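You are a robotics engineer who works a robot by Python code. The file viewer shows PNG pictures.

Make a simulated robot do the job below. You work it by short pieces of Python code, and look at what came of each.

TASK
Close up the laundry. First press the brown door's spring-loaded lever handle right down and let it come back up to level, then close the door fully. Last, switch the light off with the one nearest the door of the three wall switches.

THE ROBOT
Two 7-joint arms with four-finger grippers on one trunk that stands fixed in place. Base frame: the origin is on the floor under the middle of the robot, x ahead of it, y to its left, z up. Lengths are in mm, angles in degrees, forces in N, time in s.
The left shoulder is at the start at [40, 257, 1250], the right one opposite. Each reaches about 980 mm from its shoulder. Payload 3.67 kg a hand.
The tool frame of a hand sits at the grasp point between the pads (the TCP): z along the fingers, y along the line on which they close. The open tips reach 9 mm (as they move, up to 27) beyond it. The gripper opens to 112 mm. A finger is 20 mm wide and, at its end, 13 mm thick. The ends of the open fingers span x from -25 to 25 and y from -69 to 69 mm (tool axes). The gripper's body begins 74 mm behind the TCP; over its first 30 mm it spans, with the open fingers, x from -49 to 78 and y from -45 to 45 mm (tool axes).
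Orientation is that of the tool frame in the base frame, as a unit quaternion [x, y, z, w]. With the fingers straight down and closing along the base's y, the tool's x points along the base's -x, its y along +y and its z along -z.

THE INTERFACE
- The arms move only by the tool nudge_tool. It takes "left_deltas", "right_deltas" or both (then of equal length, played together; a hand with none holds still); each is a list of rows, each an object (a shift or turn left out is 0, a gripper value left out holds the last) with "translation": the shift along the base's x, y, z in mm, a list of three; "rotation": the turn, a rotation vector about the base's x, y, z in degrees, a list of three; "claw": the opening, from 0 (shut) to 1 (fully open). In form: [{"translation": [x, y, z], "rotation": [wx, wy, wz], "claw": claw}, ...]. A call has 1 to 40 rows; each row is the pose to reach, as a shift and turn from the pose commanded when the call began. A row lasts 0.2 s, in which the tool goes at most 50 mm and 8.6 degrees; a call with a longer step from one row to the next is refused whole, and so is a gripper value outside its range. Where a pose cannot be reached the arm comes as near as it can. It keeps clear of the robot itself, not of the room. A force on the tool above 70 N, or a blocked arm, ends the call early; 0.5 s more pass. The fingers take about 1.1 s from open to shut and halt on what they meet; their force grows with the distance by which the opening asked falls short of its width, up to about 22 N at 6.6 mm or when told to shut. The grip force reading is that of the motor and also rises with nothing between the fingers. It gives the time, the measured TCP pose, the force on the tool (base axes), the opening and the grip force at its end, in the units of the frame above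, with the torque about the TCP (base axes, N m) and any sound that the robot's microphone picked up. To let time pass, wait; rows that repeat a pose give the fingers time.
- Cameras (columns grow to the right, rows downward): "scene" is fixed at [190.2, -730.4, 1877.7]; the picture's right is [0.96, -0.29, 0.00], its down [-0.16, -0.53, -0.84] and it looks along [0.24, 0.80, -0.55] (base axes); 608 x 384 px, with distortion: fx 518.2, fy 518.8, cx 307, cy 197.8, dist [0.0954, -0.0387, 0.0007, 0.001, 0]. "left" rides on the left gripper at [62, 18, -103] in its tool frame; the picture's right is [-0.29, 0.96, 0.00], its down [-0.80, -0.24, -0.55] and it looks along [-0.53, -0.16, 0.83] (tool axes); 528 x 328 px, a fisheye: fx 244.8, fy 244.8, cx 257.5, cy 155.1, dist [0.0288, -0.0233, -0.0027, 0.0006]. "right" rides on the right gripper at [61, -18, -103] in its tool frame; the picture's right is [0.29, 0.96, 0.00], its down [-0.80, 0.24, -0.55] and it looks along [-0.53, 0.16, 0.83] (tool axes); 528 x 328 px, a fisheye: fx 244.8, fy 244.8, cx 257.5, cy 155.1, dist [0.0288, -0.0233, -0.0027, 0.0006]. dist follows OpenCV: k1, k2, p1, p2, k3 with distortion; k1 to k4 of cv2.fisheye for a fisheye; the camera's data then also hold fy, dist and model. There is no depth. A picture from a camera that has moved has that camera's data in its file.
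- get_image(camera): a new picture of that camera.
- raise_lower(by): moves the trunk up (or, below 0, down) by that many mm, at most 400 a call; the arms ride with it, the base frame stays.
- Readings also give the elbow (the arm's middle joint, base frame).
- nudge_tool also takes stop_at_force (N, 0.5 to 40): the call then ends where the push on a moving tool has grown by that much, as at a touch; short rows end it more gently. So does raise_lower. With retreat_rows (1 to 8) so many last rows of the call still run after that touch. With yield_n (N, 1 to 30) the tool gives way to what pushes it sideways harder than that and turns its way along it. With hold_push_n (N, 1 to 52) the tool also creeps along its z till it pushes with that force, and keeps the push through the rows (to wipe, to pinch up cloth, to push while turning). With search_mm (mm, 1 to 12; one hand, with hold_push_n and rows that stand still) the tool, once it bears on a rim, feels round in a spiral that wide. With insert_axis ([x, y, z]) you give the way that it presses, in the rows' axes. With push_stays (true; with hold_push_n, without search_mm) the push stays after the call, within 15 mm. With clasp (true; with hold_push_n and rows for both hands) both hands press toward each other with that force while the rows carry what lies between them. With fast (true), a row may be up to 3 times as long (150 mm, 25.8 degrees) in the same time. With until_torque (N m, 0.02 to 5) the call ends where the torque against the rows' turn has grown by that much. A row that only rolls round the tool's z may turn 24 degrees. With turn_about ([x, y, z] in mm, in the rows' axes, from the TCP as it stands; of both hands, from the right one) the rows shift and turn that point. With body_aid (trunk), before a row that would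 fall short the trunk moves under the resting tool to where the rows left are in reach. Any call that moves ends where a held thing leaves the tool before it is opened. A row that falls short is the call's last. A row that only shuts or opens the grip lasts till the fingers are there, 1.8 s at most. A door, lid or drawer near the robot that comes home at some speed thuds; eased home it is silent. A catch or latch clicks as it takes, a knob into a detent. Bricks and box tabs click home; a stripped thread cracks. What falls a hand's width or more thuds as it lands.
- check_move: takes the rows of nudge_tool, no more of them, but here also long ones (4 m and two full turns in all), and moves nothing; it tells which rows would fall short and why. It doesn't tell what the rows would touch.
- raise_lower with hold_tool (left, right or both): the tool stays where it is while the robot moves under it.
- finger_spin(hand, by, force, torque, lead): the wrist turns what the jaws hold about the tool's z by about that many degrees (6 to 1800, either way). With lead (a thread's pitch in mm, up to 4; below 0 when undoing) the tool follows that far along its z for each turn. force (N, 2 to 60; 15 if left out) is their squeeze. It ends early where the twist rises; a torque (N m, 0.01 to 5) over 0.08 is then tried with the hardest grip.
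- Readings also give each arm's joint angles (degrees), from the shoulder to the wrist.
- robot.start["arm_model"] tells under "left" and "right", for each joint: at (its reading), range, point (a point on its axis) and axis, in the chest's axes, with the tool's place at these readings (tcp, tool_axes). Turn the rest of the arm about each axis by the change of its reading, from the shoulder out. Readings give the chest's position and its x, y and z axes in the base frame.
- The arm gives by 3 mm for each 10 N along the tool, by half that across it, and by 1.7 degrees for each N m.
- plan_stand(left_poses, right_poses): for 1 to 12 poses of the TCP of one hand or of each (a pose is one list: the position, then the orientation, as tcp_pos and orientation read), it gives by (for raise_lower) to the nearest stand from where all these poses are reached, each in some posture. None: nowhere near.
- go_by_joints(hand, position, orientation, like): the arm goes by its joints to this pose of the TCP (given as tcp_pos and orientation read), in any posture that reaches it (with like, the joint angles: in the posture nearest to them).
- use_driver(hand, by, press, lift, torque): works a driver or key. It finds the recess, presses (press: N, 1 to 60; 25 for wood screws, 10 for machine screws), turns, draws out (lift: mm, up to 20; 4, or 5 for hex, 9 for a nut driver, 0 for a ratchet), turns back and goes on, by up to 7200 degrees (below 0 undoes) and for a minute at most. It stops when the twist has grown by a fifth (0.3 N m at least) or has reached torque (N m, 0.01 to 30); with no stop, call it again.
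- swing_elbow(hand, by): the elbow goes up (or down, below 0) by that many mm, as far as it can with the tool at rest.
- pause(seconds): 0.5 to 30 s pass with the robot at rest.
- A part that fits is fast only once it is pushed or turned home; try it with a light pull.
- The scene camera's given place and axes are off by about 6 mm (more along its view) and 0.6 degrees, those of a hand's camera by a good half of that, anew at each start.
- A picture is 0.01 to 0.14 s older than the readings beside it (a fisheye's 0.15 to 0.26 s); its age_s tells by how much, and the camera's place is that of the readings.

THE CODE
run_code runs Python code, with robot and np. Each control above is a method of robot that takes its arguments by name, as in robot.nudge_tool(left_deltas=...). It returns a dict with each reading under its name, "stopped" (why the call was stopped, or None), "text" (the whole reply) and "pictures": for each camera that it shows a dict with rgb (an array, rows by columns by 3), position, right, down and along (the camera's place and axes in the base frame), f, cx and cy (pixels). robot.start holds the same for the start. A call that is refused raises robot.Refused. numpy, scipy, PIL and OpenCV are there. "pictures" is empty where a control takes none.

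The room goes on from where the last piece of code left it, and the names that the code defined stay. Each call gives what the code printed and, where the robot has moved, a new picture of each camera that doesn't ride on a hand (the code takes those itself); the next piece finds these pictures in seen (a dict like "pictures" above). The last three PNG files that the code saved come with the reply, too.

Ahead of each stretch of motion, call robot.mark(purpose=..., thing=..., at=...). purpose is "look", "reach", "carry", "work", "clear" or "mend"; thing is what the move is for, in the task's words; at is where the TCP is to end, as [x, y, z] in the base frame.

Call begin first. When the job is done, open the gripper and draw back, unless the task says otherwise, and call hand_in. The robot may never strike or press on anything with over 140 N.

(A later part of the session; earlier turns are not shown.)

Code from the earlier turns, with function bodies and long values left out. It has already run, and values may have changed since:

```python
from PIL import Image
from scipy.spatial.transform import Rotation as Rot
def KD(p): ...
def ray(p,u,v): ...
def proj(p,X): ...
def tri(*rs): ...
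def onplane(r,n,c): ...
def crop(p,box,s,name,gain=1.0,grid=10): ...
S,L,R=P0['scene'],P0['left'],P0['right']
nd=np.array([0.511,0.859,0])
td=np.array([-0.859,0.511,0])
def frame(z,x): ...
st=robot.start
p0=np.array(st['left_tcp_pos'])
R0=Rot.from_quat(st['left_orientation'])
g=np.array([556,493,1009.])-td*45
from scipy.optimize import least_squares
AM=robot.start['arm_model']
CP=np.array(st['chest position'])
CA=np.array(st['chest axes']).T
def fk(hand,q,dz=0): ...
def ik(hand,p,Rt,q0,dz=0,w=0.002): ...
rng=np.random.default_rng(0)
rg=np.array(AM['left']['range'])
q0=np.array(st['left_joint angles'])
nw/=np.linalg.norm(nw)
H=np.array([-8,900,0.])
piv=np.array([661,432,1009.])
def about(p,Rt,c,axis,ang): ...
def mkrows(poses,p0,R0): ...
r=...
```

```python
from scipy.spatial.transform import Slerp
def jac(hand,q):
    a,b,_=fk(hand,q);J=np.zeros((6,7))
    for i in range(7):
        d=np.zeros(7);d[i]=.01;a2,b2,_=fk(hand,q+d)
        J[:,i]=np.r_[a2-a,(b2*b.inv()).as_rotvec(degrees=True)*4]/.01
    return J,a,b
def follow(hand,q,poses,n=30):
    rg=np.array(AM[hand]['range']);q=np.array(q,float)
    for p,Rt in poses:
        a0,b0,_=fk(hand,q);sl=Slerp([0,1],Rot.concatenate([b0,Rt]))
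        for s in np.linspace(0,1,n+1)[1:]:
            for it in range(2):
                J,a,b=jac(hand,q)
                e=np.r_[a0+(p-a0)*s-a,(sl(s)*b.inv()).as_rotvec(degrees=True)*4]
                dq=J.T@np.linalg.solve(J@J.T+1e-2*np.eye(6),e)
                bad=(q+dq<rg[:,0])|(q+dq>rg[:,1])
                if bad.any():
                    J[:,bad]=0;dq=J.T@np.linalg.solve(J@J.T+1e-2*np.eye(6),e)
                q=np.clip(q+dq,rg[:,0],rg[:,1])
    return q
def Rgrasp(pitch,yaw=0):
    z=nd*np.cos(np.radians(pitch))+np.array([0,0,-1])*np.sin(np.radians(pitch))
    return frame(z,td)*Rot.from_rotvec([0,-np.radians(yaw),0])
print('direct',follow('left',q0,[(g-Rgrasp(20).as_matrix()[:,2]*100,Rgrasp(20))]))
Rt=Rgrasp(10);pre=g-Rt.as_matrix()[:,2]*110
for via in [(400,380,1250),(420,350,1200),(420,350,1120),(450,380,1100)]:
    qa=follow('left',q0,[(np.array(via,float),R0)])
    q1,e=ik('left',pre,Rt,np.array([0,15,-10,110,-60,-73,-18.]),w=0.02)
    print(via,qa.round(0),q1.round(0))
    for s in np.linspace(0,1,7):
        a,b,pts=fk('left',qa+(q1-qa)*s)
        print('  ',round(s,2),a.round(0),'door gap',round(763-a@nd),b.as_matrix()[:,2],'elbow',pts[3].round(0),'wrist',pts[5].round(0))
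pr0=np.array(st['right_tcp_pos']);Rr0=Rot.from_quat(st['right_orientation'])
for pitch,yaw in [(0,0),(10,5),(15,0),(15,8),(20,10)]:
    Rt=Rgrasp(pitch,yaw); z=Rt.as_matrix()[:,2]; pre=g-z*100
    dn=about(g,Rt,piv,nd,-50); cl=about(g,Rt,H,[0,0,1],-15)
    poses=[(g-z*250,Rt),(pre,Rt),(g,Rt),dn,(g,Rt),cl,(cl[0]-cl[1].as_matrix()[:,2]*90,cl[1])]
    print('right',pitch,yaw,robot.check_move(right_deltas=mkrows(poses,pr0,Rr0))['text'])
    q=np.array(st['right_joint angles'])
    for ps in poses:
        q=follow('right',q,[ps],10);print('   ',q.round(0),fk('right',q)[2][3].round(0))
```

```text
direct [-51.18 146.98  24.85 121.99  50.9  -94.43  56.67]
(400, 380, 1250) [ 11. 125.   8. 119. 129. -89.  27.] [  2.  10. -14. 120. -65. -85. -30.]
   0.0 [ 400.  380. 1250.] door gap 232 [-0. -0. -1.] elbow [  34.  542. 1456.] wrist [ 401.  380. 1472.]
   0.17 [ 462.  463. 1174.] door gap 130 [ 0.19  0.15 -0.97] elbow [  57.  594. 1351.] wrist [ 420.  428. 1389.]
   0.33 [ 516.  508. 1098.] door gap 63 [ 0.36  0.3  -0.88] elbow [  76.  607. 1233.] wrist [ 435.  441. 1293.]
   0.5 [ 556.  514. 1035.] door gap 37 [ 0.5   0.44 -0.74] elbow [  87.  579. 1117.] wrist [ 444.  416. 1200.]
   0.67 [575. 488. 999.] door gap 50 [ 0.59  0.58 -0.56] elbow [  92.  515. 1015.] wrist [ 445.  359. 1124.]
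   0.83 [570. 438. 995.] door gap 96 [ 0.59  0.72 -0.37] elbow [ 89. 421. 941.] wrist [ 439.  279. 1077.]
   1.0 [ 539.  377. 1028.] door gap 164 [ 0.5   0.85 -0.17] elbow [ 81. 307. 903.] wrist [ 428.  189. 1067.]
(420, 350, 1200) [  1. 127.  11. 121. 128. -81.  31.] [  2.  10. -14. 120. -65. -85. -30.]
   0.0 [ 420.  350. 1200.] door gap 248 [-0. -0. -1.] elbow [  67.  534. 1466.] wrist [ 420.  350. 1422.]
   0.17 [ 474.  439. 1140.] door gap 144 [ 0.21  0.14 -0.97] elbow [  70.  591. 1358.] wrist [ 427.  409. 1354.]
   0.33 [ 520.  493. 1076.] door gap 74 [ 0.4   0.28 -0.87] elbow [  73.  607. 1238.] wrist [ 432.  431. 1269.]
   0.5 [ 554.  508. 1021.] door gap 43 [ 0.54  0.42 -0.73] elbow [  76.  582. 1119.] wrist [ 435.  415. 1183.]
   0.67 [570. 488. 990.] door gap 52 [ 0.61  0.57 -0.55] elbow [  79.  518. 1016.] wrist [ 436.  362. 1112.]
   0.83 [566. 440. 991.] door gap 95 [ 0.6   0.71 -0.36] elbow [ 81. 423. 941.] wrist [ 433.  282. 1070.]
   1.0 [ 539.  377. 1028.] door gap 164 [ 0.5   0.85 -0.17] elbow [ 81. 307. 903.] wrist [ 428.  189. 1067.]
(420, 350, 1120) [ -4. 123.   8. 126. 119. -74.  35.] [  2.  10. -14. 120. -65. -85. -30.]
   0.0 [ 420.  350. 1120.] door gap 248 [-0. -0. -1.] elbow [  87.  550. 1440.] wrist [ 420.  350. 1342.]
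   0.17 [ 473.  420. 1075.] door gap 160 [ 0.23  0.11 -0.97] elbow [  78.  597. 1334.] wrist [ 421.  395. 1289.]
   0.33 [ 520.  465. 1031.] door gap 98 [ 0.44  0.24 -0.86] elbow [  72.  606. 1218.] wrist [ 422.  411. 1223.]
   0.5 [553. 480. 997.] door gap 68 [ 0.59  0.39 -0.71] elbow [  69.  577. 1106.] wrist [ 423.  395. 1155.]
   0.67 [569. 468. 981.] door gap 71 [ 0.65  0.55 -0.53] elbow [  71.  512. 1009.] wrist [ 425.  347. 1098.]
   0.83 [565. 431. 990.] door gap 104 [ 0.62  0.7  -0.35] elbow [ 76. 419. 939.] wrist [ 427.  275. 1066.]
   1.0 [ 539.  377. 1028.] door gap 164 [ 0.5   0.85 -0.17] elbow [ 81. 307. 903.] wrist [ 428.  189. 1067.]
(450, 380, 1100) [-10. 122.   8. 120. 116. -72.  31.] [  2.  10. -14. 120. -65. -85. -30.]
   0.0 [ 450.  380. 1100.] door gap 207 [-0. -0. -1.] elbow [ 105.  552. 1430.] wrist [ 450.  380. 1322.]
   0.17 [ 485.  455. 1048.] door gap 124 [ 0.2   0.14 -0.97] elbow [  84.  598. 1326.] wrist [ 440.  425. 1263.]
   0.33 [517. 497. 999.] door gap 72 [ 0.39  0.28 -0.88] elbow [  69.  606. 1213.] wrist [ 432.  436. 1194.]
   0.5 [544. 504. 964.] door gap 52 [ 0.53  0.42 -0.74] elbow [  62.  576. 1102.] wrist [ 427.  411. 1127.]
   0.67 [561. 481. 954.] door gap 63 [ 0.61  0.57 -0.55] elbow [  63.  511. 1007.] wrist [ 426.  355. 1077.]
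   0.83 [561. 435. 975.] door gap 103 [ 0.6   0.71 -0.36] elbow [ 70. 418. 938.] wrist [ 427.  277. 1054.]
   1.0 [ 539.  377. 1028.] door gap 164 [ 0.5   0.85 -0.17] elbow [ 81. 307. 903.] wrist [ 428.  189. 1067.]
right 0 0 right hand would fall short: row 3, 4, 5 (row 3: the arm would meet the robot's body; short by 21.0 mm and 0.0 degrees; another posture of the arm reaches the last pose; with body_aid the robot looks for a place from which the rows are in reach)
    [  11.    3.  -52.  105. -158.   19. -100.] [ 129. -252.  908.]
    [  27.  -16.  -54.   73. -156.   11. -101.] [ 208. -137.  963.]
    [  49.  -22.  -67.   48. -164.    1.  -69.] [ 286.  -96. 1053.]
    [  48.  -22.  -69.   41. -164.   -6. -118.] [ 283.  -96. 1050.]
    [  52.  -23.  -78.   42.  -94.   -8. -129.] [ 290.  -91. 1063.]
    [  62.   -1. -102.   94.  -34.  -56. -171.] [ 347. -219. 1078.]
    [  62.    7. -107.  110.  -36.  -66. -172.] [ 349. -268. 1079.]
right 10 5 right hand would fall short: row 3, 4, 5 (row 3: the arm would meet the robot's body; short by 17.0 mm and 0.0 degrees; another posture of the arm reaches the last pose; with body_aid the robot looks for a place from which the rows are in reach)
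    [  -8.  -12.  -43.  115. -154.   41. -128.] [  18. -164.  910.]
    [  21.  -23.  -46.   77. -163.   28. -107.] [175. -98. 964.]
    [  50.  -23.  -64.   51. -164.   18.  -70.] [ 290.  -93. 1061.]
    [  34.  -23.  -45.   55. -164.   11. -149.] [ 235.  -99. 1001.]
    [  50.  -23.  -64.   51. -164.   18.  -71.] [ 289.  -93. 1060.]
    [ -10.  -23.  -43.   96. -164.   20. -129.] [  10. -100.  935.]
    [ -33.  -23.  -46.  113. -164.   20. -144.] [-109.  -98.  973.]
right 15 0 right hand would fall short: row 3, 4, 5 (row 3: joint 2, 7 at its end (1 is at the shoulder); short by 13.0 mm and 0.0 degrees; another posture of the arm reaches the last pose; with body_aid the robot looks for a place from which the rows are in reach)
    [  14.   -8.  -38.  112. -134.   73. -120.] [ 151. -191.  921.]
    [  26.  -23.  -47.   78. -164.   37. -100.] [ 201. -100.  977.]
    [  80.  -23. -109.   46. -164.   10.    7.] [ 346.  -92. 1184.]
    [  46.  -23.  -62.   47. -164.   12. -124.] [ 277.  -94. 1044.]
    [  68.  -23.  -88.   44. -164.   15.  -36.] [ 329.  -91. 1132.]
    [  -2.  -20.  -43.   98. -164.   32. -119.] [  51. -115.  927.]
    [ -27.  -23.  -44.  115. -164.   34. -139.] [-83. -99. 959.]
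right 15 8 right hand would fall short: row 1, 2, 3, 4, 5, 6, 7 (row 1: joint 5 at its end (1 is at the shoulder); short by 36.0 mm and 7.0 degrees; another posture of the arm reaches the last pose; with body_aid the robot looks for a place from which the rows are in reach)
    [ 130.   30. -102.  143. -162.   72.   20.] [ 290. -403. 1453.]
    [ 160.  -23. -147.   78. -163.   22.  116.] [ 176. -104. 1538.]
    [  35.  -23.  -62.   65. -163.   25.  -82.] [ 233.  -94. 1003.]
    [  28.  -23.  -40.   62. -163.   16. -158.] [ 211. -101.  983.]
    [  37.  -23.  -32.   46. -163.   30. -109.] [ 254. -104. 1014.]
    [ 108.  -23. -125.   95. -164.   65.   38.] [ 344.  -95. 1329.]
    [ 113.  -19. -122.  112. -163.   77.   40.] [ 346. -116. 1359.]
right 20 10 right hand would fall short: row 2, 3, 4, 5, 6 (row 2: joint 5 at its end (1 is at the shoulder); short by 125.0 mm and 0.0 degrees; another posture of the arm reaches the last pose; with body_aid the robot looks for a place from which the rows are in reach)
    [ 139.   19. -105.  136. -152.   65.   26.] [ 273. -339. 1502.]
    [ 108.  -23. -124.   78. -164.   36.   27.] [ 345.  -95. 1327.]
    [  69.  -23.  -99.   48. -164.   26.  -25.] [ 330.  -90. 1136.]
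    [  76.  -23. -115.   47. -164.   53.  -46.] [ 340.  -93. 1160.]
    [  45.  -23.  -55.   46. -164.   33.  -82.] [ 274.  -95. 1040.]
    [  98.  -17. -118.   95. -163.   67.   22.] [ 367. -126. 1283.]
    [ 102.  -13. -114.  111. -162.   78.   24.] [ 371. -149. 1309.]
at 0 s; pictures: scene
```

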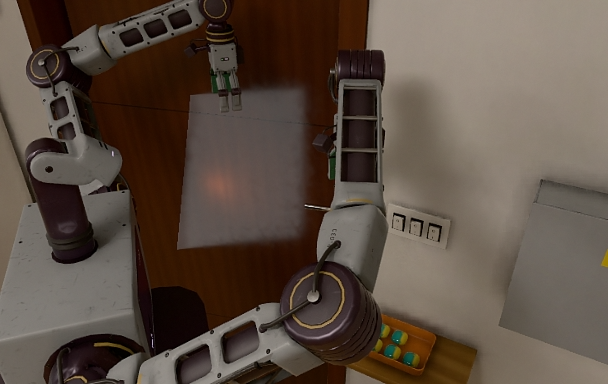

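```python
tw=np.array([-nw[1],nw[0],0])
def handpts(op=112):
    h=op/2
    P=[]
    for sx in(-25,25):
        for sy in(-1,1):
            P+=[(sx,sy*(h+13),9 if op>100 else 25),(sx,sy*(h+24),-32)]
    for x in(-49,78):
        for y in(-45,45):
            for z in(-74,-150): P.append((x,y,z))
    P+=[(100,20,-115),(100,-20,-115)]
    return np.array(P,float)
def seg(X,a,b):
    t=np.clip((X-a)@(b-a)/((b-a)@(b-a)),0,1);return np.linalg.norm(X-a-t[:,None]*(b-a),axis=1)
def clear(q,op=112):
    a,b,pts=fk('left',q)
    X=np.r_[a+b.apply(handpts(op)),[pts[5],pts[3]]];rad=np.r_[np.zeros(len(X)-2),60,70]
    door=(763-X@nd-rad).min()
    wall=(np.hypot(np.maximum(0,525-X@nw),np.maximum(0,X@tw+228))-rad).min()
    lev=(seg(X,np.array([556,493,1009.]),piv)-10-rad).min()
    rh=(seg(X,np.array([508,9,1380.]),np.array([508,9,1600.]))-85-rad).min()
    return np.array([door,wall,lev,rh]),a,b,pts
from scipy.optimize import minimize
Rt=Rgrasp(0);pre=g-nd*100
def cost(q1,want):
    c=[];A=[]
    for s in np.linspace(0,1,11):
        cl,a,b,pts=clear(q0+(q1-q0)*s);c.append(cl.min());A.append(a)
    A=np.array(A+[pre]);Lp=np.linalg.norm(np.diff(A,axis=0),axis=1).sum()
    rot=np.degrees((b*Rt.inv()).magnitude()+(b*R0.inv()).magnitude())
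    return Lp+2*rot+0.5*np.sum(np.maximum(0,want-np.array(c))**2)+0.1*max(0,pts[3][2]-930)**2+0.1*max(0,290-pts[3][1])**2+0.1*max(0,310-pts[5][0])**2
res={}
for want in (50,70,90):
    s=minimize(cost,np.array([0,15,-10,125,-30,-73,-18.]),args=(want,),method='SLSQP',bounds=[(a+8,b-8) for a,b in rg],options=dict(maxiter=60,eps=1e-3))
    q1=s.x;res[want]=q1
    print(want,q1.round(0),s.fun)
    for t in np.linspace(0,1,7):
        cl,a,b,pts=clear(q0+(q1-q0)*t);print('  ',a.round(0),b.as_matrix()[:,2],cl.round(0),pts[3].round(0),pts[5].round(0))
    q=follow('left',q1,[(pre,Rt),(g,Rt)],10);print('  at grasp',q.round(0),fk('left',q)[2][3].round(0))
```

```text
50 [   6.   22.   20.  136.   25. -107.  -21.] 695.7101551417986
   [ 347.  466. 1385.] [ 0.  0. -1.] [104. 233. 403. 316.] [ -16.  540. 1452.] [ 347.  466. 1607.]
   [ 391.  486. 1303.] [ 0.05  0.05 -1.  ] [ 64. 224. 311. 325.] [  29.  588. 1369.] [ 380.  475. 1524.]
   [ 433.  482. 1229.] [ 0.15  0.06 -0.99] [ 50. 199. 228. 325.] [  67.  607. 1272.] [ 399.  469. 1448.]
   [ 468.  463. 1170.] [ 0.29  0.05 -0.96] [ 53. 172. 165. 309.] [  95.  595. 1170.] [ 404.  453. 1382.]
   [ 493.  439. 1127.] [ 0.43  0.03 -0.9 ] [ 64. 139. 118. 296.] [ 110.  554. 1074.] [ 397.  432. 1326.]
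   [ 502.  420. 1097.] [ 0.55  0.04 -0.83] [ 77. 115.  88. 289.] [113. 486. 992.] [ 380.  412. 1281.]
   [ 493.  413. 1071.] [ 0.62  0.09 -0.78] [ 88. 110.  76. 290.] [104. 397. 933.] [ 356.  393. 1245.]
  at grasp [ 14.  42. -29. 106. -47. -92.  -6.] [133. 478. 991.]
70 [   3.   22.   38.  129.   61. -107.  -26.] 767.7535727961622
   [ 347.  466. 1385.] [ 0.  0. -1.] [104. 233. 403. 316.] [ -16.  540. 1452.] [ 347.  466. 1607.]
   [ 386.  464. 1321.] [ 0.06 -0.05 -1.  ] [ 82. 219. 320. 308.] [  29.  588. 1370.] [ 373.  476. 1542.]
   [ 419.  453. 1264.] [ 0.15 -0.14 -0.98] [ 77. 200. 250. 304.] [  66.  607. 1273.] [ 386.  483. 1481.]
   [ 445.  438. 1214.] [ 0.27 -0.24 -0.93] [ 76. 179. 195. 306.] [  90.  597. 1172.] [ 386.  492. 1421.]
   [ 462.  427. 1169.] [ 0.39 -0.33 -0.86] [ 76. 163. 143. 315.] [ 100.  556. 1074.] [ 376.  501. 1360.]
   [ 468.  423. 1124.] [ 0.5  -0.39 -0.77] [ 78. 154.  98. 334.] [ 96. 490. 992.] [ 357.  508. 1296.]
   [ 460.  425. 1072.] [ 0.6  -0.38 -0.71] [ 81. 156.  71. 362.] [ 80. 404. 932.] [ 328.  509. 1229.]
  at grasp [ 14.  41. -29. 106. -47. -92.  -6.] [133. 476. 990.]
90 [  13.   16.   43.  131.   92.  -98. -164.] 1068.5535999658896
   [ 347.  466. 1385.] [ 0.  0. -1.] [104. 233. 403. 316.] [ -16.  540. 1452.] [ 347.  466. 1607.]
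   [ 381.  441. 1334.] [ 0.09 -0.15 -0.98] [104. 226. 325. 311.] [  27.  589. 1365.] [ 362.  475. 1552.]
   [ 406.  409. 1298.] [ 0.18 -0.33 -0.92] [ 89. 166. 286. 310.] [  68.  608. 1265.] [ 366.  483. 1503.]
   [ 423.  379. 1275.] [ 0.29 -0.52 -0.8 ] [ 90. 126. 282. 252.] [ 102.  592. 1162.] [ 359.  494. 1453.]
   [ 434.  357. 1262.] [ 0.4  -0.68 -0.62] [ 90. 113. 238. 224.] [ 126.  545. 1066.] [ 346.  507. 1399.]
   [ 440.  346. 1251.] [ 0.51 -0.77 -0.39] [ 91. 121. 221. 226.] [139. 469. 986.] [ 328.  517. 1337.]
   [ 442.  347. 1234.] [ 0.62 -0.77 -0.15] [102. 141. 201. 239.] [140. 373. 932.] [ 305.  518. 1268.]
  at grasp [  6. -15.  13. 106. -88. -45. -26.] [108. 171. 914.]
at 0 s; pictures: none, as the robot has not moved
```

```python
q1=np.array([5,17,33,132,46,-105,-25.])
for t in np.linspace(0,1,11):
    cl,a,b,pts=clear(q0+(q1-q0)*t);print('  ',a.round(0),b.as_matrix()[:,2],cl.round(0),pts[3].round(0),pts[5].round(0))
a1,b1,_=fk('left',q1)
Rt=Rgrasp(0);pre=g-nd*85
sl=Slerp([0,1],Rot.concatenate([b1,Rt]));q=q1
print(np.degrees((b1*Rt.inv()).magnitude()))
for s in np.linspace(0,1,7)[1:]:
    q=follow('left',q,[(a1+(pre-a1)*s,sl(s))],4);cl,a,b,pts=clear(q);print(q.round(0),a.round(0),cl.round(0),pts[3].round(0),pts[5].round(0))
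dn=about(g,Rt,piv,nd,-50); cl_=about(g,Rt,H,[0,0,1],-15)
for ps in [(g,Rt),dn,(g,Rt),cl_,(cl_[0]-cl_[1].as_matrix()[:,2]*80,cl_[1])]:
    q=follow('left',q,[ps],8);cl,a,b,pts=clear(q,20);print(q.round(0),a.round(0),cl.round(0),pts[3].round(0),pts[5].round(0))
sw=np.array([643,83,1228.])
for name,z,x in [('x along wall',nw,tw),('x along wall p20',nw+[0,0,-.36],tw),('x along wall p20 yaw',nw+[0,0,-.36]+tw*.3,tw),('cam below',nw,[0,0,-1]),('cam top p25',nw+[0,0,-.47],[0,0,1]),('x away p20',nw+[0,0,-.36],-tw)]:
    Rs=frame(z,x);z=Rs.as_matrix()[:,2]
    poses=[(sw-z*110,Rs),(sw-z*20,Rs)]
    qq=follow('right',st['right_joint angles'],poses,15)
    print(name,round(np.degrees((Rs*Rr0.inv()).magnitude())),qq.round(0),fk('right',qq)[2][3].round(0),robot.check_move(right_deltas=mkrows(poses,pr0,Rr0))['text'])
```

```text
[ 347.  466. 1385.] [ 0.  0. -1.] [104. 233. 403. 316.] [ -16.  540. 1452.] [ 347.  466. 1607.]
   [ 374.  471. 1342.] [ 0.04 -0.01 -1.  ] [ 84. 226. 349. 314.] [  12.  573. 1402.] [ 366.  474. 1563.]
   [ 399.  470. 1301.] [ 0.09 -0.03 -1.  ] [ 72. 215. 299. 312.] [  39.  596. 1346.] [ 379.  478. 1522.]
   [ 422.  464. 1263.] [ 0.16 -0.07 -0.98] [ 67. 202. 254. 310.] [  62.  606. 1285.] [ 387.  480. 1482.]
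   [ 443.  454. 1230.] [ 0.24 -0.12 -0.96] [ 66. 185. 217. 309.] [  81.  605. 1222.] [ 391.  480. 1443.]
   [ 461.  443. 1200.] [ 0.32 -0.17 -0.93] [ 67. 168. 182. 309.] [  96.  592. 1159.] [ 391.  480. 1406.]
   [ 476.  433. 1173.] [ 0.4  -0.21 -0.89] [ 68. 152. 149. 312.] [ 106.  568. 1098.] [ 386.  480. 1370.]
   [ 486.  425. 1149.] [ 0.48 -0.25 -0.84] [ 69. 139. 121. 316.] [ 110.  532. 1042.] [ 379.  480. 1335.]
   [ 491.  421. 1124.] [ 0.56 -0.26 -0.79] [ 72. 130.  96. 324.] [110. 488. 993.] [ 368.  478. 1299.]
   [ 491.  419. 1098.] [ 0.62 -0.25 -0.75] [ 75. 126.  74. 336.] [105. 435. 952.] [ 354.  475. 1263.]
   [ 484.  420. 1069.] [ 0.66 -0.23 -0.72] [ 78. 128.  60. 353.] [ 96. 376. 922.] [ 338.  471. 1228.]
93.15053716403347
[  1.  21.  24. 136.  30. -99. -24.] [ 495.  416. 1059.] [ 85. 113.  61. 319.] [ 75. 392. 926.] [ 344.  413. 1221.]
[ -2.  25.  13. 138.  12. -94. -21.] [ 506.  413. 1049.] [ 87. 102.  64. 274.] [ 62. 412. 934.] [ 355.  356. 1201.]
[ -2.  30.   1. 136.  -7. -92. -17.] [ 517.  409. 1039.] [ 93.  94.  69. 244.] [ 63. 431. 944.] [ 371.  304. 1167.]
[  1.  33. -11. 131. -26. -93. -14.] [ 529.  405. 1029.] [103.  74.  76. 233.] [ 76. 442. 952.] [ 390.  260. 1122.]
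[  5.  34. -22. 123. -42. -95. -12.] [ 540.  401. 1019.] [116.  48.  84. 247.] [ 95. 443. 956.] [ 413.  227. 1069.]
[  9.  34. -30. 114. -57. -97. -11.] [ 551.  397. 1009.] [131.  30.  93. 281.] [115. 439. 957.] [ 438.  207. 1009.]
[ 11.  38. -25. 106. -51. -89.  -8.] [ 595.  470. 1009.] [ 30.  20.  23. 315.] [125. 460. 975.] [ 481.  280. 1009.]
[ 10.  27. -22.  96. -61. -81.  45.] [618. 456. 950.] [ 30.  -6.  25. 355.] [128. 403. 941.] [505. 266. 950.]
[ 11.  37. -25. 106. -51. -89.  -9.] [ 595.  470. 1009.] [ 30.  20.  23. 315.] [125. 459. 974.] [ 481.  280. 1009.]
[ -5.  41. -36. 132. -62. -95.  -9.] [ 463.  329. 1009.] [214.  91. 150. 306.] [ 41. 474. 972.] [ 304.  174. 1009.]
[  -7.   37.  -45.  136.  -73. -102.  -13.] [ 406.  273. 1009.] [291. 106. 229. 305.] [ 25. 447. 954.] [ 247.  118. 1009.]
x along wall 98 [  44.   25.  -44.  114. -153.   36.  -65.] [ 287. -385. 1032.] every row is in reach
x along wall p20 82 [  86.   37.  -78.  111. -131.   41.  -46.] [ 339. -446. 1237.] every row is in reach
x along wall p20 yaw 77 [ 81.  39. -72. 103. -96.  33. -82.] [ 333. -452. 1215.] every row is in reach
cam below 99 [  56.   33.  -57.  114. -161.   31. -136.] [ 307. -428. 1092.] every row is in reach
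cam top p25 142 [  98.   37.  -88.  109. -121.   39.   45.] [ 338. -442. 1295.] every row is in reach
x away p20 144 [ 131.   29. -127.  111. -155.   17. -168.] [ 294. -404. 1448.] every row is in reach
at 0 s; pictures: scene
```

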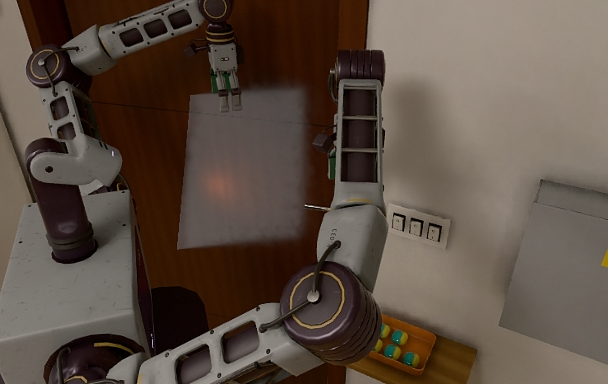

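```python
q1=np.array([6,17,33,132,46,-103,-25.])
a1,b1,_=fk('left',q1);print(a1,min(clear(q0+(q1-q0)*t)[0].min() for t in np.linspace(0,1,21)))
robot.mark(purpose='reach',thing="brown door's lever handle",at=[float(v) for v in a1])
r=robot.go_by_joints(hand='left',position=[float(v) for v in a1],orientation=[float(v) for v in b1.as_quat()],like=[float(v) for v in q1])
print(r['text'])
def snap(c,name=None,gain=1.3):
    p=robot.get_image(camera=c)['pictures'][c]
    if name: crop(p,(0,0,p['rgb'].shape[1],p['rgb'].shape[0]),2,name,gain,grid=50)
    return p
L1=snap('left','l1.png')
```

```text
[ 492.49  421.39 1082.02] 61.53970618669973
time: 5.5
left_tcp_pos: [493.3, 421.8, 1083.2]
left_orientation: [0.173, 0.9, -0.048, 0.397]
left_contact_force: [-0.5, 0.9, -0.5]
left_moment: [0.0, 0.02, 0.03]
left_opening: 111.9
left_grip_force: 0.1
left_joint angles: [-30.6, 57.2, 41.5, 132.8, 71.1, -65.7, -2.4]
left_elbow: [-26.1, 562.2, 1091.4]
right_tcp_pos: [508.3, 8.9, 1366.1]
right_orientation: [0.0, 1.0, -0.001, 0.0]
right_contact_force: [0.8, -0.2, 0.2]
right_moment: [0.01, 0.03, -0.01]
right_opening: 112.3
right_grip_force: 0.0
right_joint angles: [116.5, 15.2, -76.3, 76.3, -68.0, 114.7, -110.9]
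right_elbow: [347.4, -316.8, 1412.9]
trunk travel left (down, up): [-372.0, 142.0]
chest position: [5.2, 1.6, 1249.1]
chest axes: [[1.0, 0.0, -0.0035], [0.0, 1.0, -0.0018], [0.0035, 0.0018, 1.0]]
at 5 s; pictures: scene, l1.png
```

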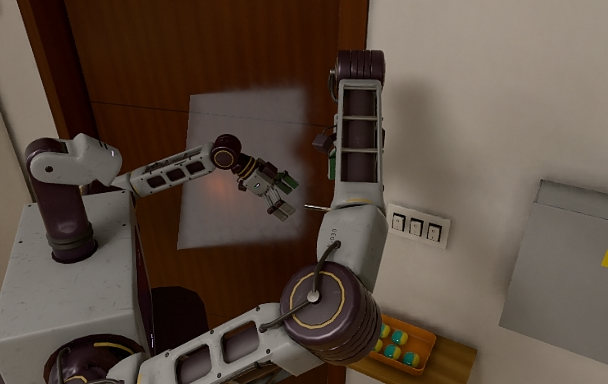

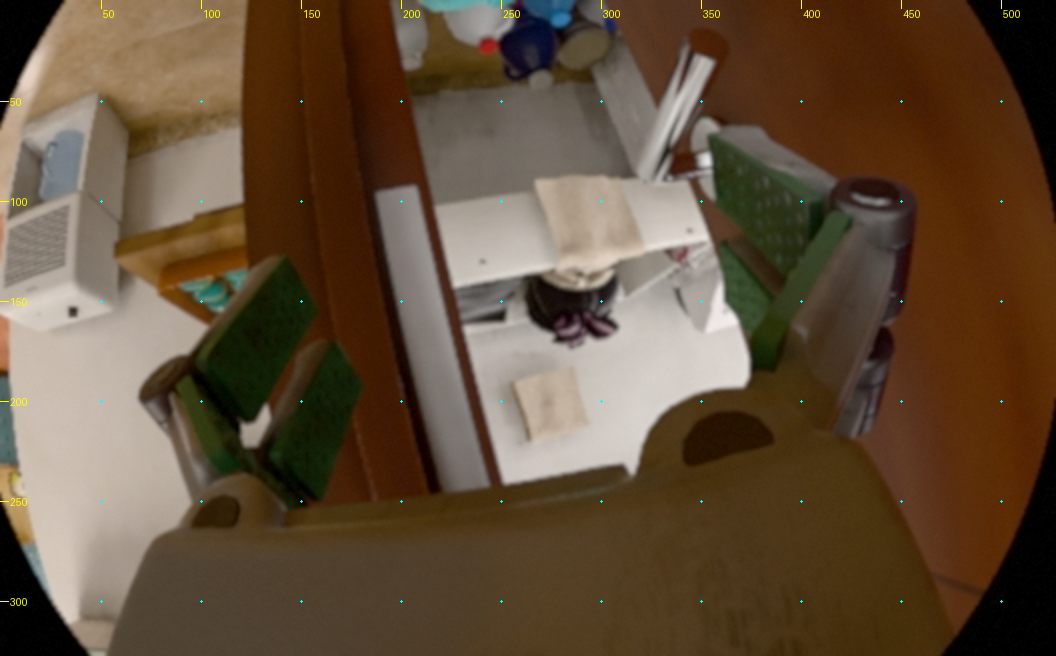

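```python
S1=seen['scene']
crop(L1,(300,0,390,110),8,'a.png',1.4)
crop(L,(265,115,320,195),10,'b.png',1.3)
print('tip',tri(ray(L,294,133),ray(L1,353,23)))
print('tip3',tri(ray(L,294,133),ray(L1,353,23),ray(S,304,205),ray(R,430.5,139)))
print('elbow',tri(ray(L,279,174),ray(L1,326,85)))
for a,b in [((215,157),(187,95)),((225,161),(207,92))]:
    X,e=tri(ray(L,*a),ray(L1,*b));print('strike',X,e,X@nw,X@tw)
qn=np.array(r['left_joint angles']);pc=np.array(r['left_tcp_pos']);Rc=Rot.from_quat(r['left_orientation'])
print(fk('left',qn)[0])
g=np.array([556,493,1009.])-td*38
for pitch,yaw in [(0,15),(8,15),(15,10)]:
    Rt=Rgrasp(pitch,yaw);z=Rt.as_matrix()[:,2];pre=g-z*80
    dn=about(g,Rt,piv,nd,-50); cl_=about(g,Rt,H,[0,0,1],-14.5)
    poses=[(pre,Rt),(g,Rt),dn,(g,Rt),cl_,(cl_[0]-nw*70,cl_[1])]
    q=qn
    print(pitch,yaw,robot.check_move(left_deltas=mkrows(poses,pc,Rc))['text'])
    for ps in poses:
        q=follow('left',q,[ps],12);cl,a,b,pts=clear(q,40);print(q.round(0),a.round(0),cl.round(0),pts[3].round(0),pts[5].round(0),round(pts[3]@nw))
```

```text
tip (array([ 563.55,  492.96, 1000.81]), [1.0, 1.0])
tip3 (array([ 559.49,  493.53, 1006.9 ]), [1.8, 3.2, 5.9, 5.6])
elbow (array([671.67, 434.54, 996.17]), [4.1, 4.1])
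strike [605.63 276.58 948.55] [2.1, 2.1] 621.6512603673642 -238.40717041095328
strike [623.13 298.31 951.1 ] [1.2, 1.2] 649.4193421661364 -235.66982876248832
[ 489.39  418.9  1085.05]
0 15 every row is in reach
[ -63.  144.   16.  124.   16. -108.   64.] [ 531.  418. 1009.] [102.  94.  47. 325.] [ 311.  457. 1354.] [ 373.  263. 1009.] 544
[-61. 142.  12. 115.  14. -96.  62.] [ 589.  474. 1009.] [ 25.  85.  27. 345.] [ 302.  467. 1359.] [ 430.  319. 1009.] 545
[-66. 147.  12. 110.  17. -96. 114.] [601. 473. 987.] [ 16.  65.  10. 316.] [ 326.  442. 1344.] [443. 317. 982.] 543
[-60. 147.   9. 115.  18. -95.  66.] [ 589.  474. 1009.] [ 25.  85.  27. 321.] [ 314.  443. 1372.] [ 430.  319. 1009.] 536
[ -63.  147.   13.  139.    6. -113.   66.] [ 467.  341. 1011.] [150. 102. 135. 317.] [ 320.  441. 1360.] [ 273.  235. 1019.] 539
[ -63.  147.   18.  144.    8. -114.   64.] [ 442.  305. 1015.] [151.  94. 176. 311.] [ 323.  439. 1357.] [ 245.  206. 1040.] 539
8 15 left hand would fall short: row 6 (row 6: joint 4 at its end (1 is at the shoulder); short by 24.0 mm and 0.0 degrees; the last pose is in reach with the trunk moved by 50.0 mm; with body_aid the robot looks for a place from which the rows are in reach)
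[ -60.  131.   22.  128.   12. -102.   53.] [ 532.  418. 1020.] [ 97.  93.  47. 294.] [ 262.  515. 1342.] [ 374.  266. 1050.] 551
[-60. 129.  20. 117.  10. -91.  51.] [ 589.  474. 1009.] [ 20.  85.  27. 324.] [ 257.  520. 1339.] [ 431.  321. 1039.] 551
[-66. 147.  11. 110.  13. -93. 117.] [605. 468. 974.] [ 15.  65.  15. 317.] [ 325.  442. 1344.] [437. 324. 977.] 544
[-54. 147.   7. 117.  22. -86.  67.] [ 589.  474. 1009.] [ 20.  85.  27. 324.] [ 301.  444. 1397.] [ 431.  321. 1039.] 527
[ -59.  147.   13.  141.   11. -108.   68.] [ 463.  338. 1009.] [154. 103. 136. 316.] [ 313.  441. 1377.] [ 272.  229. 1039.] 534
[ -64.  147.   22.  144.   15. -115.   65.] [ 437.  299. 1012.] [151.  94. 182. 300.] [ 325.  437. 1353.] [ 248.  189. 1048.] 540
15 10 left hand would fall short: row 6 (row 6: joint 4 at its end (1 is at the shoulder); short by 44.0 mm and 0.0 degrees; the last pose is in reach with the trunk moved by 50.0 mm; with body_aid the robot looks for a place from which the rows are in reach)
[-56. 131.  25. 128.  25. -98.  51.] [ 538.  415. 1029.] [ 95.  75.  50. 253.] [ 258.  511. 1360.] [ 397.  254. 1086.] 546
[-58. 130.  22. 117.  21. -88.  50.] [ 589.  474. 1009.] [ 19.  67.  28. 296.] [ 255.  518. 1350.] [ 448.  312. 1065.] 548
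[-66. 147.  11. 110.  14. -88. 118.] [610. 463. 959.] [ 16.  59.   8. 316.] [ 326.  442. 1343.] [440. 322. 979.] 544
[-51. 147.   9. 117.  31. -81.  64.] [ 589.  474. 1009.] [ 19.  67.  28. 296.] [ 293.  443. 1411.] [ 448.  312. 1065.] 521
[ -55.  147.   16.  142.   22. -102.   68.] [ 463.  338. 1009.] [160. 103. 133. 292.] [ 303.  440. 1398.] [ 286.  217. 1065.] 526
[ -65.  147.   26.  144.   30. -115.   73.] [ 416.  314. 1003.] [152. 122. 182. 294.] [ 326.  435. 1354.] [ 256.  172. 1060.] 539
at 5 s; pictures: scene, a.png, b.png
```

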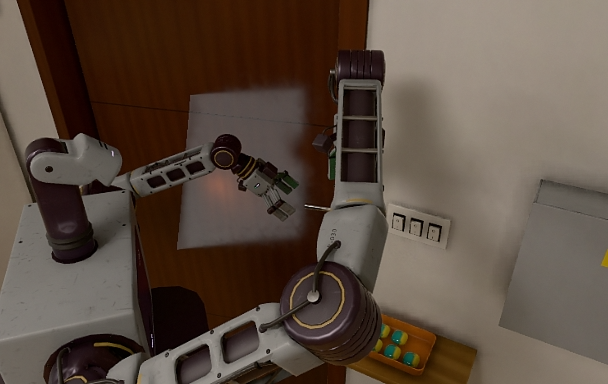

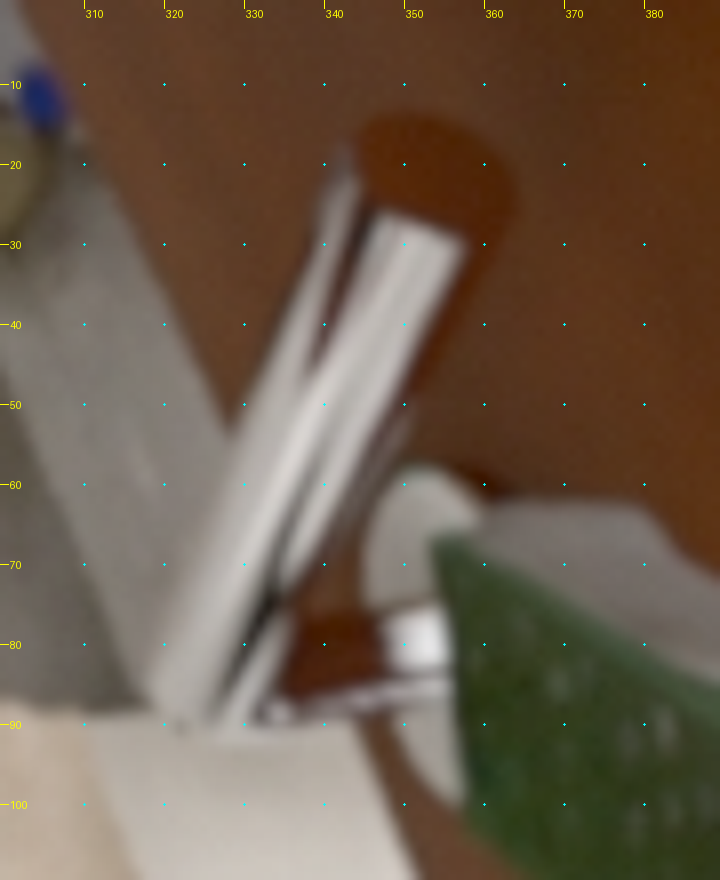

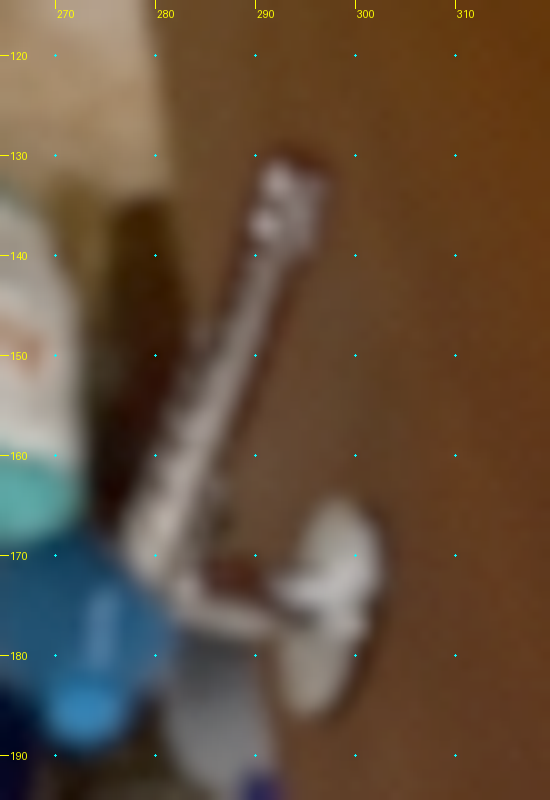

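```python
tip=tri(ray(L,294,130.5),ray(L1,354,21.5))[0];print(tip)
piv=np.array([668,432,1000.]);g=np.array([561,493,1001.])-td*40
Rt=Rgrasp(0,15);z=Rt.as_matrix()[:,2]
for back in(80,110):
  pre=g-z*back
  for seed in ([0,-10,10,120,-85,-50,-25],[-5,10,-5,120,-70,-70,-20],[-5,35,-20,120,-55,-85,-10],[-5,60,-25,120,-40,-95,0]):
    q2,e=ik('left',pre,Rt,np.array(seed,float),w=.02)
    C=[clear(qn+(q2-qn)*t) for t in np.linspace(0,1,13)]
    print(back,q2.round(0),np.min([c[0] for c in C],0).round(0),[tuple(int(v) for v in c[1]) for c in C[::3]])
for qs in ([6,17,33,132,46,-103,-25.],[12,5,33,132,40,-112,-30.]):
    q,e=ik('left',pc,Rc,np.array(qs),w=.02);print(q.round(0),fk('left',q)[2][3])
    pre=g-z*80
    dn=about(g,Rt,piv,nd,-50); cl_=about(g,Rt,H,[0,0,1],-14.5)
    for ps in [(pre,Rt),(g,Rt),dn,(g,Rt),cl_,(cl_[0]-nw*70,cl_[1])]:
        q=follow('left',q,[ps],12);cl,a,b,pts=clear(q,40);print('  ',q.round(0),a.round(0),cl.round(0),pts[3].round(0),pts[5].round(0),round(pts[3]@nw))
```

```text
[ 554.87  493.89 1005.31]
80 [-13.  -7.   4. 122. -73. -41. -30.] [-18.  89.  26. 329.] [(489, 418, 1085), (509, 513, 1025), (508, 543, 978), (515, 507, 964), (538, 416, 1000)]
80 [-13.  16.  -6. 122. -65. -60. -20.] [ -4.  89.  18. 329.] [(489, 418, 1085), (509, 494, 1014), (516, 522, 969), (525, 495, 962), (538, 416, 1000)]
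80 [ -7.  40. -19. 122. -54. -79.  -8.] [ 12.  89.  13. 329.] [(489, 418, 1085), (509, 473, 1008), (520, 497, 967), (532, 481, 965), (538, 416, 1000)]
80 [  2.  53. -32. 122. -46. -88.  -0.] [ 28.  89.   7. 323.] [(489, 418, 1085), (510, 456, 1006), (524, 475, 966), (536, 465, 967), (538, 416, 1001)]
110 [-17.  -9.   1. 126. -77. -42. -28.] [ -3.  89.  30. 324.] [(489, 418, 1085), (504, 505, 1015), (499, 528, 966), (500, 485, 957), (516, 395, 1000)]
110 [-15.  15.  -9. 126. -68. -62. -19.] [  9.  89.  12. 324.] [(489, 418, 1085), (504, 488, 1007), (506, 508, 960), (511, 476, 956), (516, 395, 1001)]
110 [ -8.  39. -21. 126. -57. -81.  -9.] [ 25.  89.   1. 324.] [(489, 418, 1085), (504, 468, 1003), (511, 486, 961), (518, 464, 961), (516, 395, 1000)]
110 [  1.  52. -34. 126. -49. -92.  -1.] [ 40.  89.  -6. 318.] [(489, 418, 1085), (505, 451, 1001), (515, 465, 961), (522, 449, 965), (516, 395, 1001)]
[   6.   17.   33.  132.   46. -103.  -25.] [103.44 375.75 923.79]
   [-10.  28. -12. 122. -60. -70. -14.] [ 538.  417. 1001.] [ 99.  89.  41. 329.] [ 15. 415. 936.] [ 379.  262. 1001.] 307
   [ -3.  30.  -8. 113. -54. -64. -14.] [ 595.  473. 1001.] [ 22.  79.  25. 349.] [ 56. 429. 942.] [ 437.  318. 1001.] 345
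   [  2.  19. -12.  93. -83. -62.  54.] [620. 458. 937.] [ 22.  30.  19. 419.] [ 86. 366. 918.] [479. 293. 893.] 322
   [ -3.  29.  -8. 113. -54. -62. -15.] [ 595.  473. 1001.] [ 22.  79.  25. 349.] [ 55. 421. 938.] [ 437.  318. 1001.] 339
   [-26.  31. -15. 136. -65. -63. -11.] [ 469.  335. 1001.] [201.  97. 138. 335.] [-65. 431. 962.] [ 277.  225. 1001.] 262
   [-30.  29. -24. 140. -76. -67. -11.] [ 420.  285. 1001.] [269.  98. 206. 323.] [-93. 413. 963.] [ 228.  175. 1001.] 229
[  12.    8.   35.  132.   38. -110.  -32.] [140.67 323.85 918.19]
   [-12.  17.  -6. 122. -65. -61. -20.] [ 538.  417. 1001.] [ 99.  89.  41. 329.] [ -1. 354. 913.] [ 379.  262. 1001.] 252
   [ -4.  20.  -2. 113. -58. -56. -20.] [ 595.  473. 1001.] [ 22.  79.  25. 349.] [ 49. 373. 917.] [ 437.  318. 1001.] 300
   [  1.  12.  -6.  93. -90. -56.  54.] [620. 458. 937.] [ 22.  30.  19. 419.] [ 80. 328. 907.] [479. 293. 893.] 291
   [ -4.  18.  -1. 113. -59. -54. -21.] [ 595.  473. 1001.] [ 22.  79.  25. 349.] [ 48. 362. 913.] [ 437.  318. 1001.] 292
   [-29.  18. -11. 136. -69. -52. -17.] [ 469.  335. 1001.] [201.  97. 138. 335.] [-96. 360. 941.] [ 277.  225. 1001.] 190
   [-36.  16. -19. 140. -81. -56. -14.] [ 420.  285. 1001.] [269.  98. 206. 323.] [-133.  344.  955.] [ 228.  175. 1001.] 153
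at 5 s; pictures: none, as the robot has not moved
```

```python
robot.mark(purpose='reach',thing="brown door's lever handle",at=[float(v) for v in pc])
r=robot.swing_elbow(hand='left',by=-165)
print(r['text'])
qn=np.array(r['left_joint angles']);pc=np.array(r['left_tcp_pos']);Rc=Rot.from_quat(r['left_orientation'])
g=np.array([555,494,1005.])-td*42;piv=np.array([664,430,1005.])
Rt=Rgrasp(0,12);z=Rt.as_matrix()[:,2];pre=g-z*75
dn=about(g,Rt,piv,nd,-50); cl_=about(g,Rt,H,[0,0,1],-14.5)
poses=[(pre,Rt),(g,Rt),dn,(g,Rt),cl_,(cl_[0]-nw*70,cl_[1])]
print(robot.check_move(left_deltas=mkrows(poses,pc,Rc))['text'])
q=qn
sl=Slerp([0,1],Rot.concatenate([Rc,Rt]))
for ps in [(pc+(pre-pc)*s,sl(s)) for s in (.2,.4,.6,.8)]+poses:
    q=follow('left',q,[ps],12);cl,a,b,pts=clear(q,70);print('  ',q.round(0),a.round(0),cl.round(0),pts[3].round(0),pts[5].round(0),round(pts[3]@nw))
crop(R,(215,160,310,235),11,'a.png',1.0,grid=0)
```

```text
time: 7.8
left_tcp_pos: [493.2, 421.7, 1082.7]
left_orientation: [0.174, 0.9, -0.049, 0.396]
left_contact_force: [-0.6, 0.6, 0.3]
left_moment: [-0.03, -0.02, 0.04]
left_opening: 111.9
left_grip_force: 0.0
left_joint angles: [1.5, 23.0, 32.7, 132.8, 51.2, -98.3, -20.4]
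left_elbow: [74.3, 410.0, 933.0]
right_tcp_pos: [508.3, 8.8, 1366.5]
right_orientation: [0.0, 1.0, -0.001, 0.0]
right_contact_force: [0.2, -0.2, 0.0]
right_moment: [0.0, 0.01, 0.0]
right_opening: 112.3
right_grip_force: 0.1
right_joint angles: [116.6, 15.0, -76.3, 76.2, -68.0, 114.7, -110.8]
right_elbow: [345.3, -315.3, 1411.3]
trunk travel left (down, up): [-372.0, 142.0]
chest position: [6.1, 1.2, 1248.8]
chest axes: [[1.0, 0.0, -0.0042], [-0.0001, 1.0, -0.0011], [0.0042, 0.0011, 1.0]]
every row is in reach
   [ -4.  27.  24. 137.  33. -91. -22.] [ 503.  421. 1067.] [ 89. 112.  48. 322.] [ 51. 425. 940.] [ 340.  414. 1218.] 339
   [ -8.  31.  14. 139.  12. -84. -20.] [ 512.  420. 1052.] [ 84. 108.  46. 287.] [ 32. 441. 950.] [ 346.  358. 1184.] 337
   [ -9.  34.   2. 137. -12. -81. -17.] [ 521.  419. 1036.] [ 84. 104.  46. 272.] [ 27. 454. 958.] [ 356.  310. 1135.] 342
   [ -8.  36. -10. 131. -35. -80. -13.] [ 531.  418. 1021.] [ 90.  91.  48. 283.] [ 33. 459. 961.] [ 371.  275. 1074.] 351
   [ -5.  37. -20. 121. -55. -81. -10.] [ 540.  417. 1005.] [ 99.  82.  52. 319.] [ 48. 459. 961.] [ 390.  255. 1005.] 361
   [  1.  39. -16. 113. -50. -74.  -9.] [ 591.  473. 1005.] [ 25.  71.  40. 340.] [ 75. 469. 971.] [ 441.  310. 1005.] 387
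   [  5.  26. -18.  94. -74. -70.  52.] [617. 457. 940.] [ 25.  25.  13. 406.] [ 97. 399. 932.] [481. 286. 905.] 353
   [  0.  38. -15. 113. -50. -73.  -9.] [ 591.  473. 1005.] [ 25.  70.  40. 340.] [ 73. 465. 968.] [ 441.  310. 1005.] 383
   [-19.  42. -23. 136. -61. -77.  -7.] [ 465.  336. 1005.] [203. 102. 144. 329.] [-21. 482. 986.] [ 279.  216. 1005.] 330
   [-22.  38. -32. 140. -72. -82.  -9.] [ 416.  286. 1005.] [271. 102. 212. 320.] [-40. 461. 974.] [ 230.  166. 1005.] 300
at 8 s; pictures: scene, a.png
```

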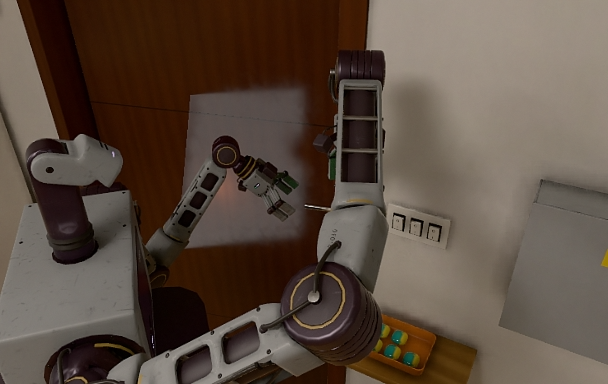

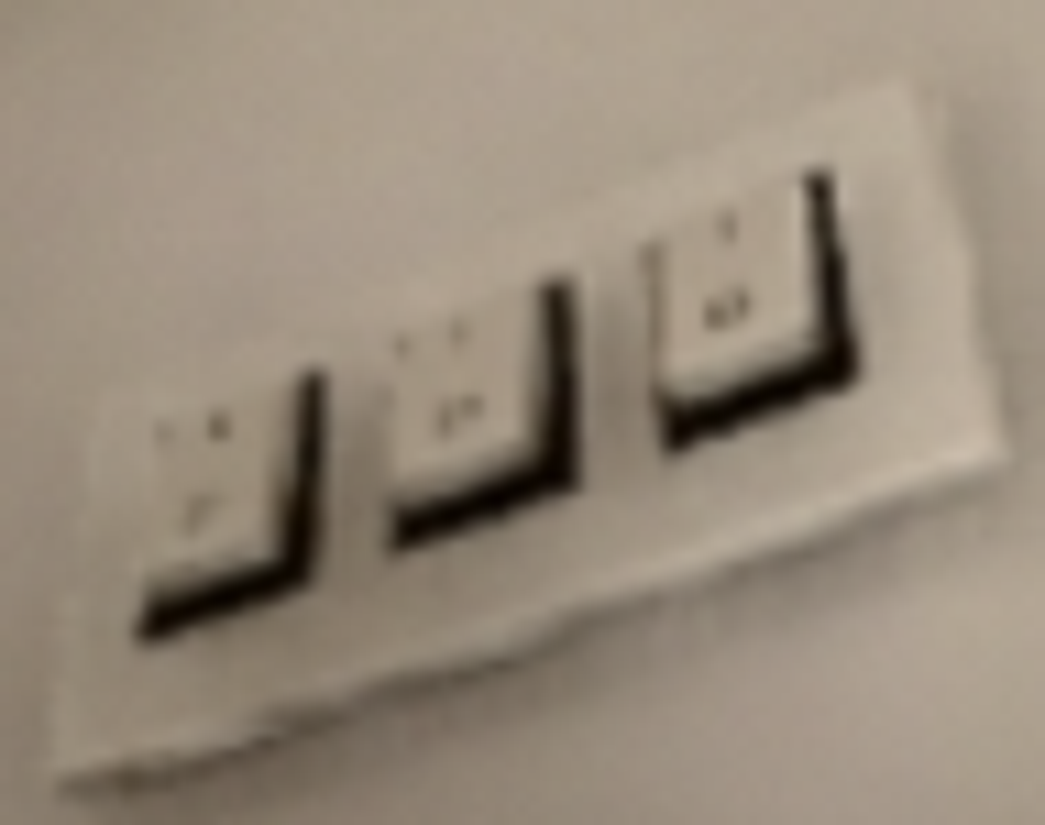

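```python
def path(pa,Ra,pb,Rb,n,ca=None,cb=None,ease=True):
    sl=Slerp([0,1],Rot.concatenate([Ra,Rb]));out=[]
    w=np.ones(n)
    if ease and n>=5: w[[0,-1]]=.4;w[[1,-2]]=.8
    for s in np.clip(np.cumsum(w)/w.sum(),0,1):
        out.append((pa+(pb-pa)*s,sl(s),None if cb is None else ca+(cb-ca)*s))
    return out
def show(r,h='left'):
    print('t',r['time'],'stopped',r['stopped'])
    for k in('tcp_pos','orientation','contact_force','moment','opening','grip_force','joint angles','elbow'): print(' ',k,r[h+'_'+k])
    print({k:v for k,v in r.items() if not k.startswith(('left_','right_')) and k not in('text','pictures','time','stopped','chest axes')})
def pose(r,h='left'): return np.array(r[h+'_tcp_pos'],float),Rot.from_quat(r[h+'_orientation'])
robot.mark(purpose='reach',thing="brown door's lever handle",at=[float(v) for v in pre])
r=robot.nudge_tool(left_deltas=mkrows(path(pc,Rc,pre,Rt,14,1,.5),pc,Rc))
show(r)
L2=snap('left','l2.png')
```

```text
t 11.1 stopped None
  tcp_pos [538.7, 417.6, 1005.6]
  orientation [0.257, 0.658, 0.659, 0.256]
  contact_force [-0.8, 0.3, -0.5]
  moment [0.03, 0.01, 0.01]
  opening 55.2
  grip_force 0.1
  joint angles [-5.3, 36.9, -19.4, 122.1, -55.7, -81.0, -10.6]
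  elbow [45.3, 459.2, 964.2]
{"left joints allow a turn about the tool's z of": [180.0, -200.0], 'trunk travel left (down, up)': [-372.0, 142.0], 'chest position': [5.5, 1.5, 1249.6]}
at 11 s; pictures: scene, l2.png
```

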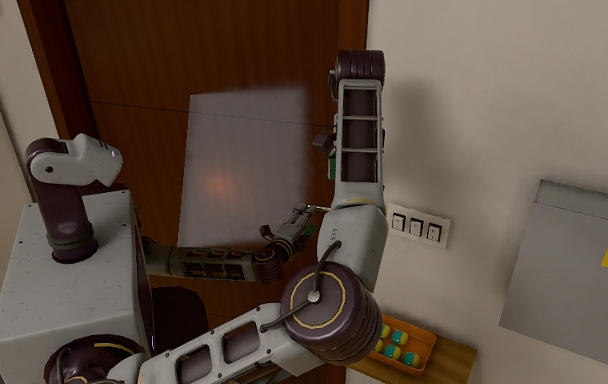

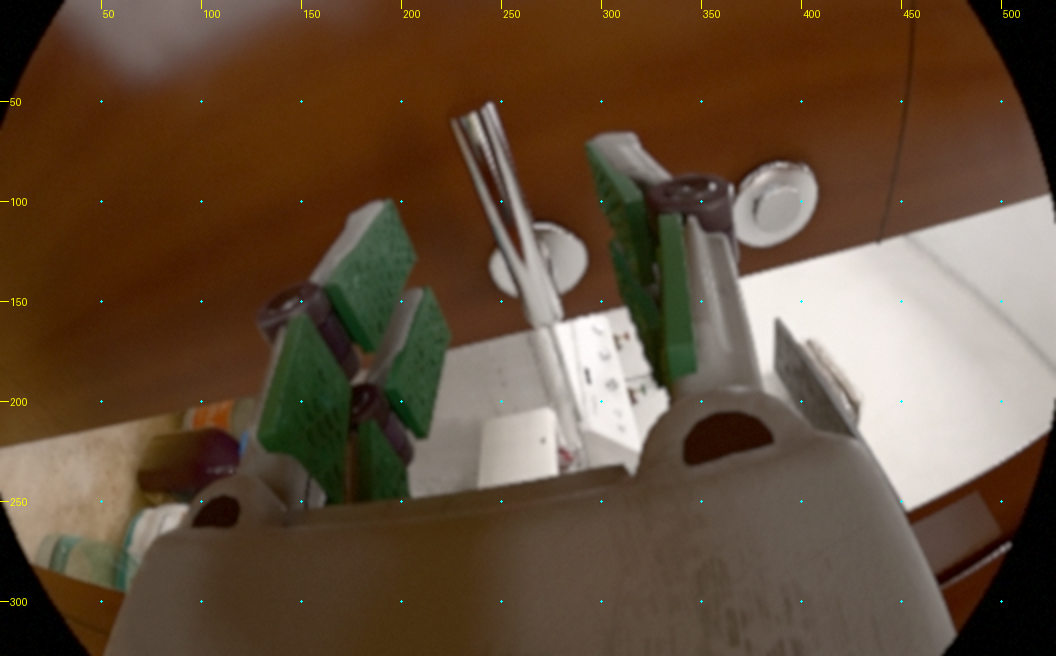

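```python
S2=seen['scene']
def pr(n,t): print(n,t[0],t[1],'nd',round(t[0]@nd,1),'td',round(t[0]@td,1))
pr('tip',tri(ray(L,294,130.5),ray(L1,354,21.5),ray(L2,235,54)))
pr('tip12',tri(ray(L1,354,21.5),ray(L2,235,54)))
pr('elbow',tri(ray(L,281,171.5),ray(L1,327,82),ray(L2,271,150)))
pr('rose',tri(ray(L,297,175.3),ray(L1,356,80),ray(L2,268.5,130)))
pr('rose02',tri(ray(L,297,175.3),ray(L2,268.5,130)))
pr('lock',tri(ray(L,306,218),ray(L2,387,101)))
from PIL import ImageDraw
def overlay(p,box,s,name,curves,gain=1.3):
    crop(p,box,s,name,gain,grid=0);im=Image.open(name);d=ImageDraw.Draw(im)
    for c in curves:
        uv=(proj(p,c)-box[:2]+.5)*s
        d.line([tuple(x) for x in uv],fill='lime',width=1)
    im.save(name)
def circ(c,n,rad):
    n=np.array(n,float);a=np.cross(n,[0,0,1.]);a/=np.linalg.norm(a);b=np.cross(n,a);t=np.linspace(0,2*np.pi,40)[:,None]
    return c+rad*(np.cos(t)*a+np.sin(t)*b)
rose=tri(ray(L,297,175.3),ray(L1,356,80),ray(L2,268.5,130))[0]
tip=tri(ray(L,294,130.5),ray(L1,354,21.5),ray(L2,235,54))[0]
piv=rose-nd*((rose-tip)@nd)
cur=[circ(rose,nd,26),circ(tip,td,9),circ(piv,nd,9),np.array([tip,piv,rose])]
overlay(L2,(200,30,330,180),6,'a.png',cur);overlay(L1,(300,0,390,110),7,'b.png',cur);overlay(L,(265,115,320,195),9,'c.png',cur)
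print(piv)
```

```text
tip [ 559.06  493.77 1000.81] [1.5, 1.9, 1.1] nd 709.8 td -227.9
tip12 [562.87 495.42 999.86] [0.3, 0.3] nd 713.2 td -230.3
elbow [659.09 442.6  999.69] [5.4, 1.2, 4.7] nd 717.0 td -340.0
rose [684.89 475.3  999.85] [1.5, 1.2, 2.7] nd 758.3 td -345.4
rose02 [685.32 475.79 999.03] [2.1, 2.1] nd 758.9 td -345.6
lock [ 687.93  476.57 1142.5 ] [1.7, 1.7] nd 760.9 td -347.4
[660.14 433.69 999.85]
at 11 s; pictures: a.png, b.png, c.png
```

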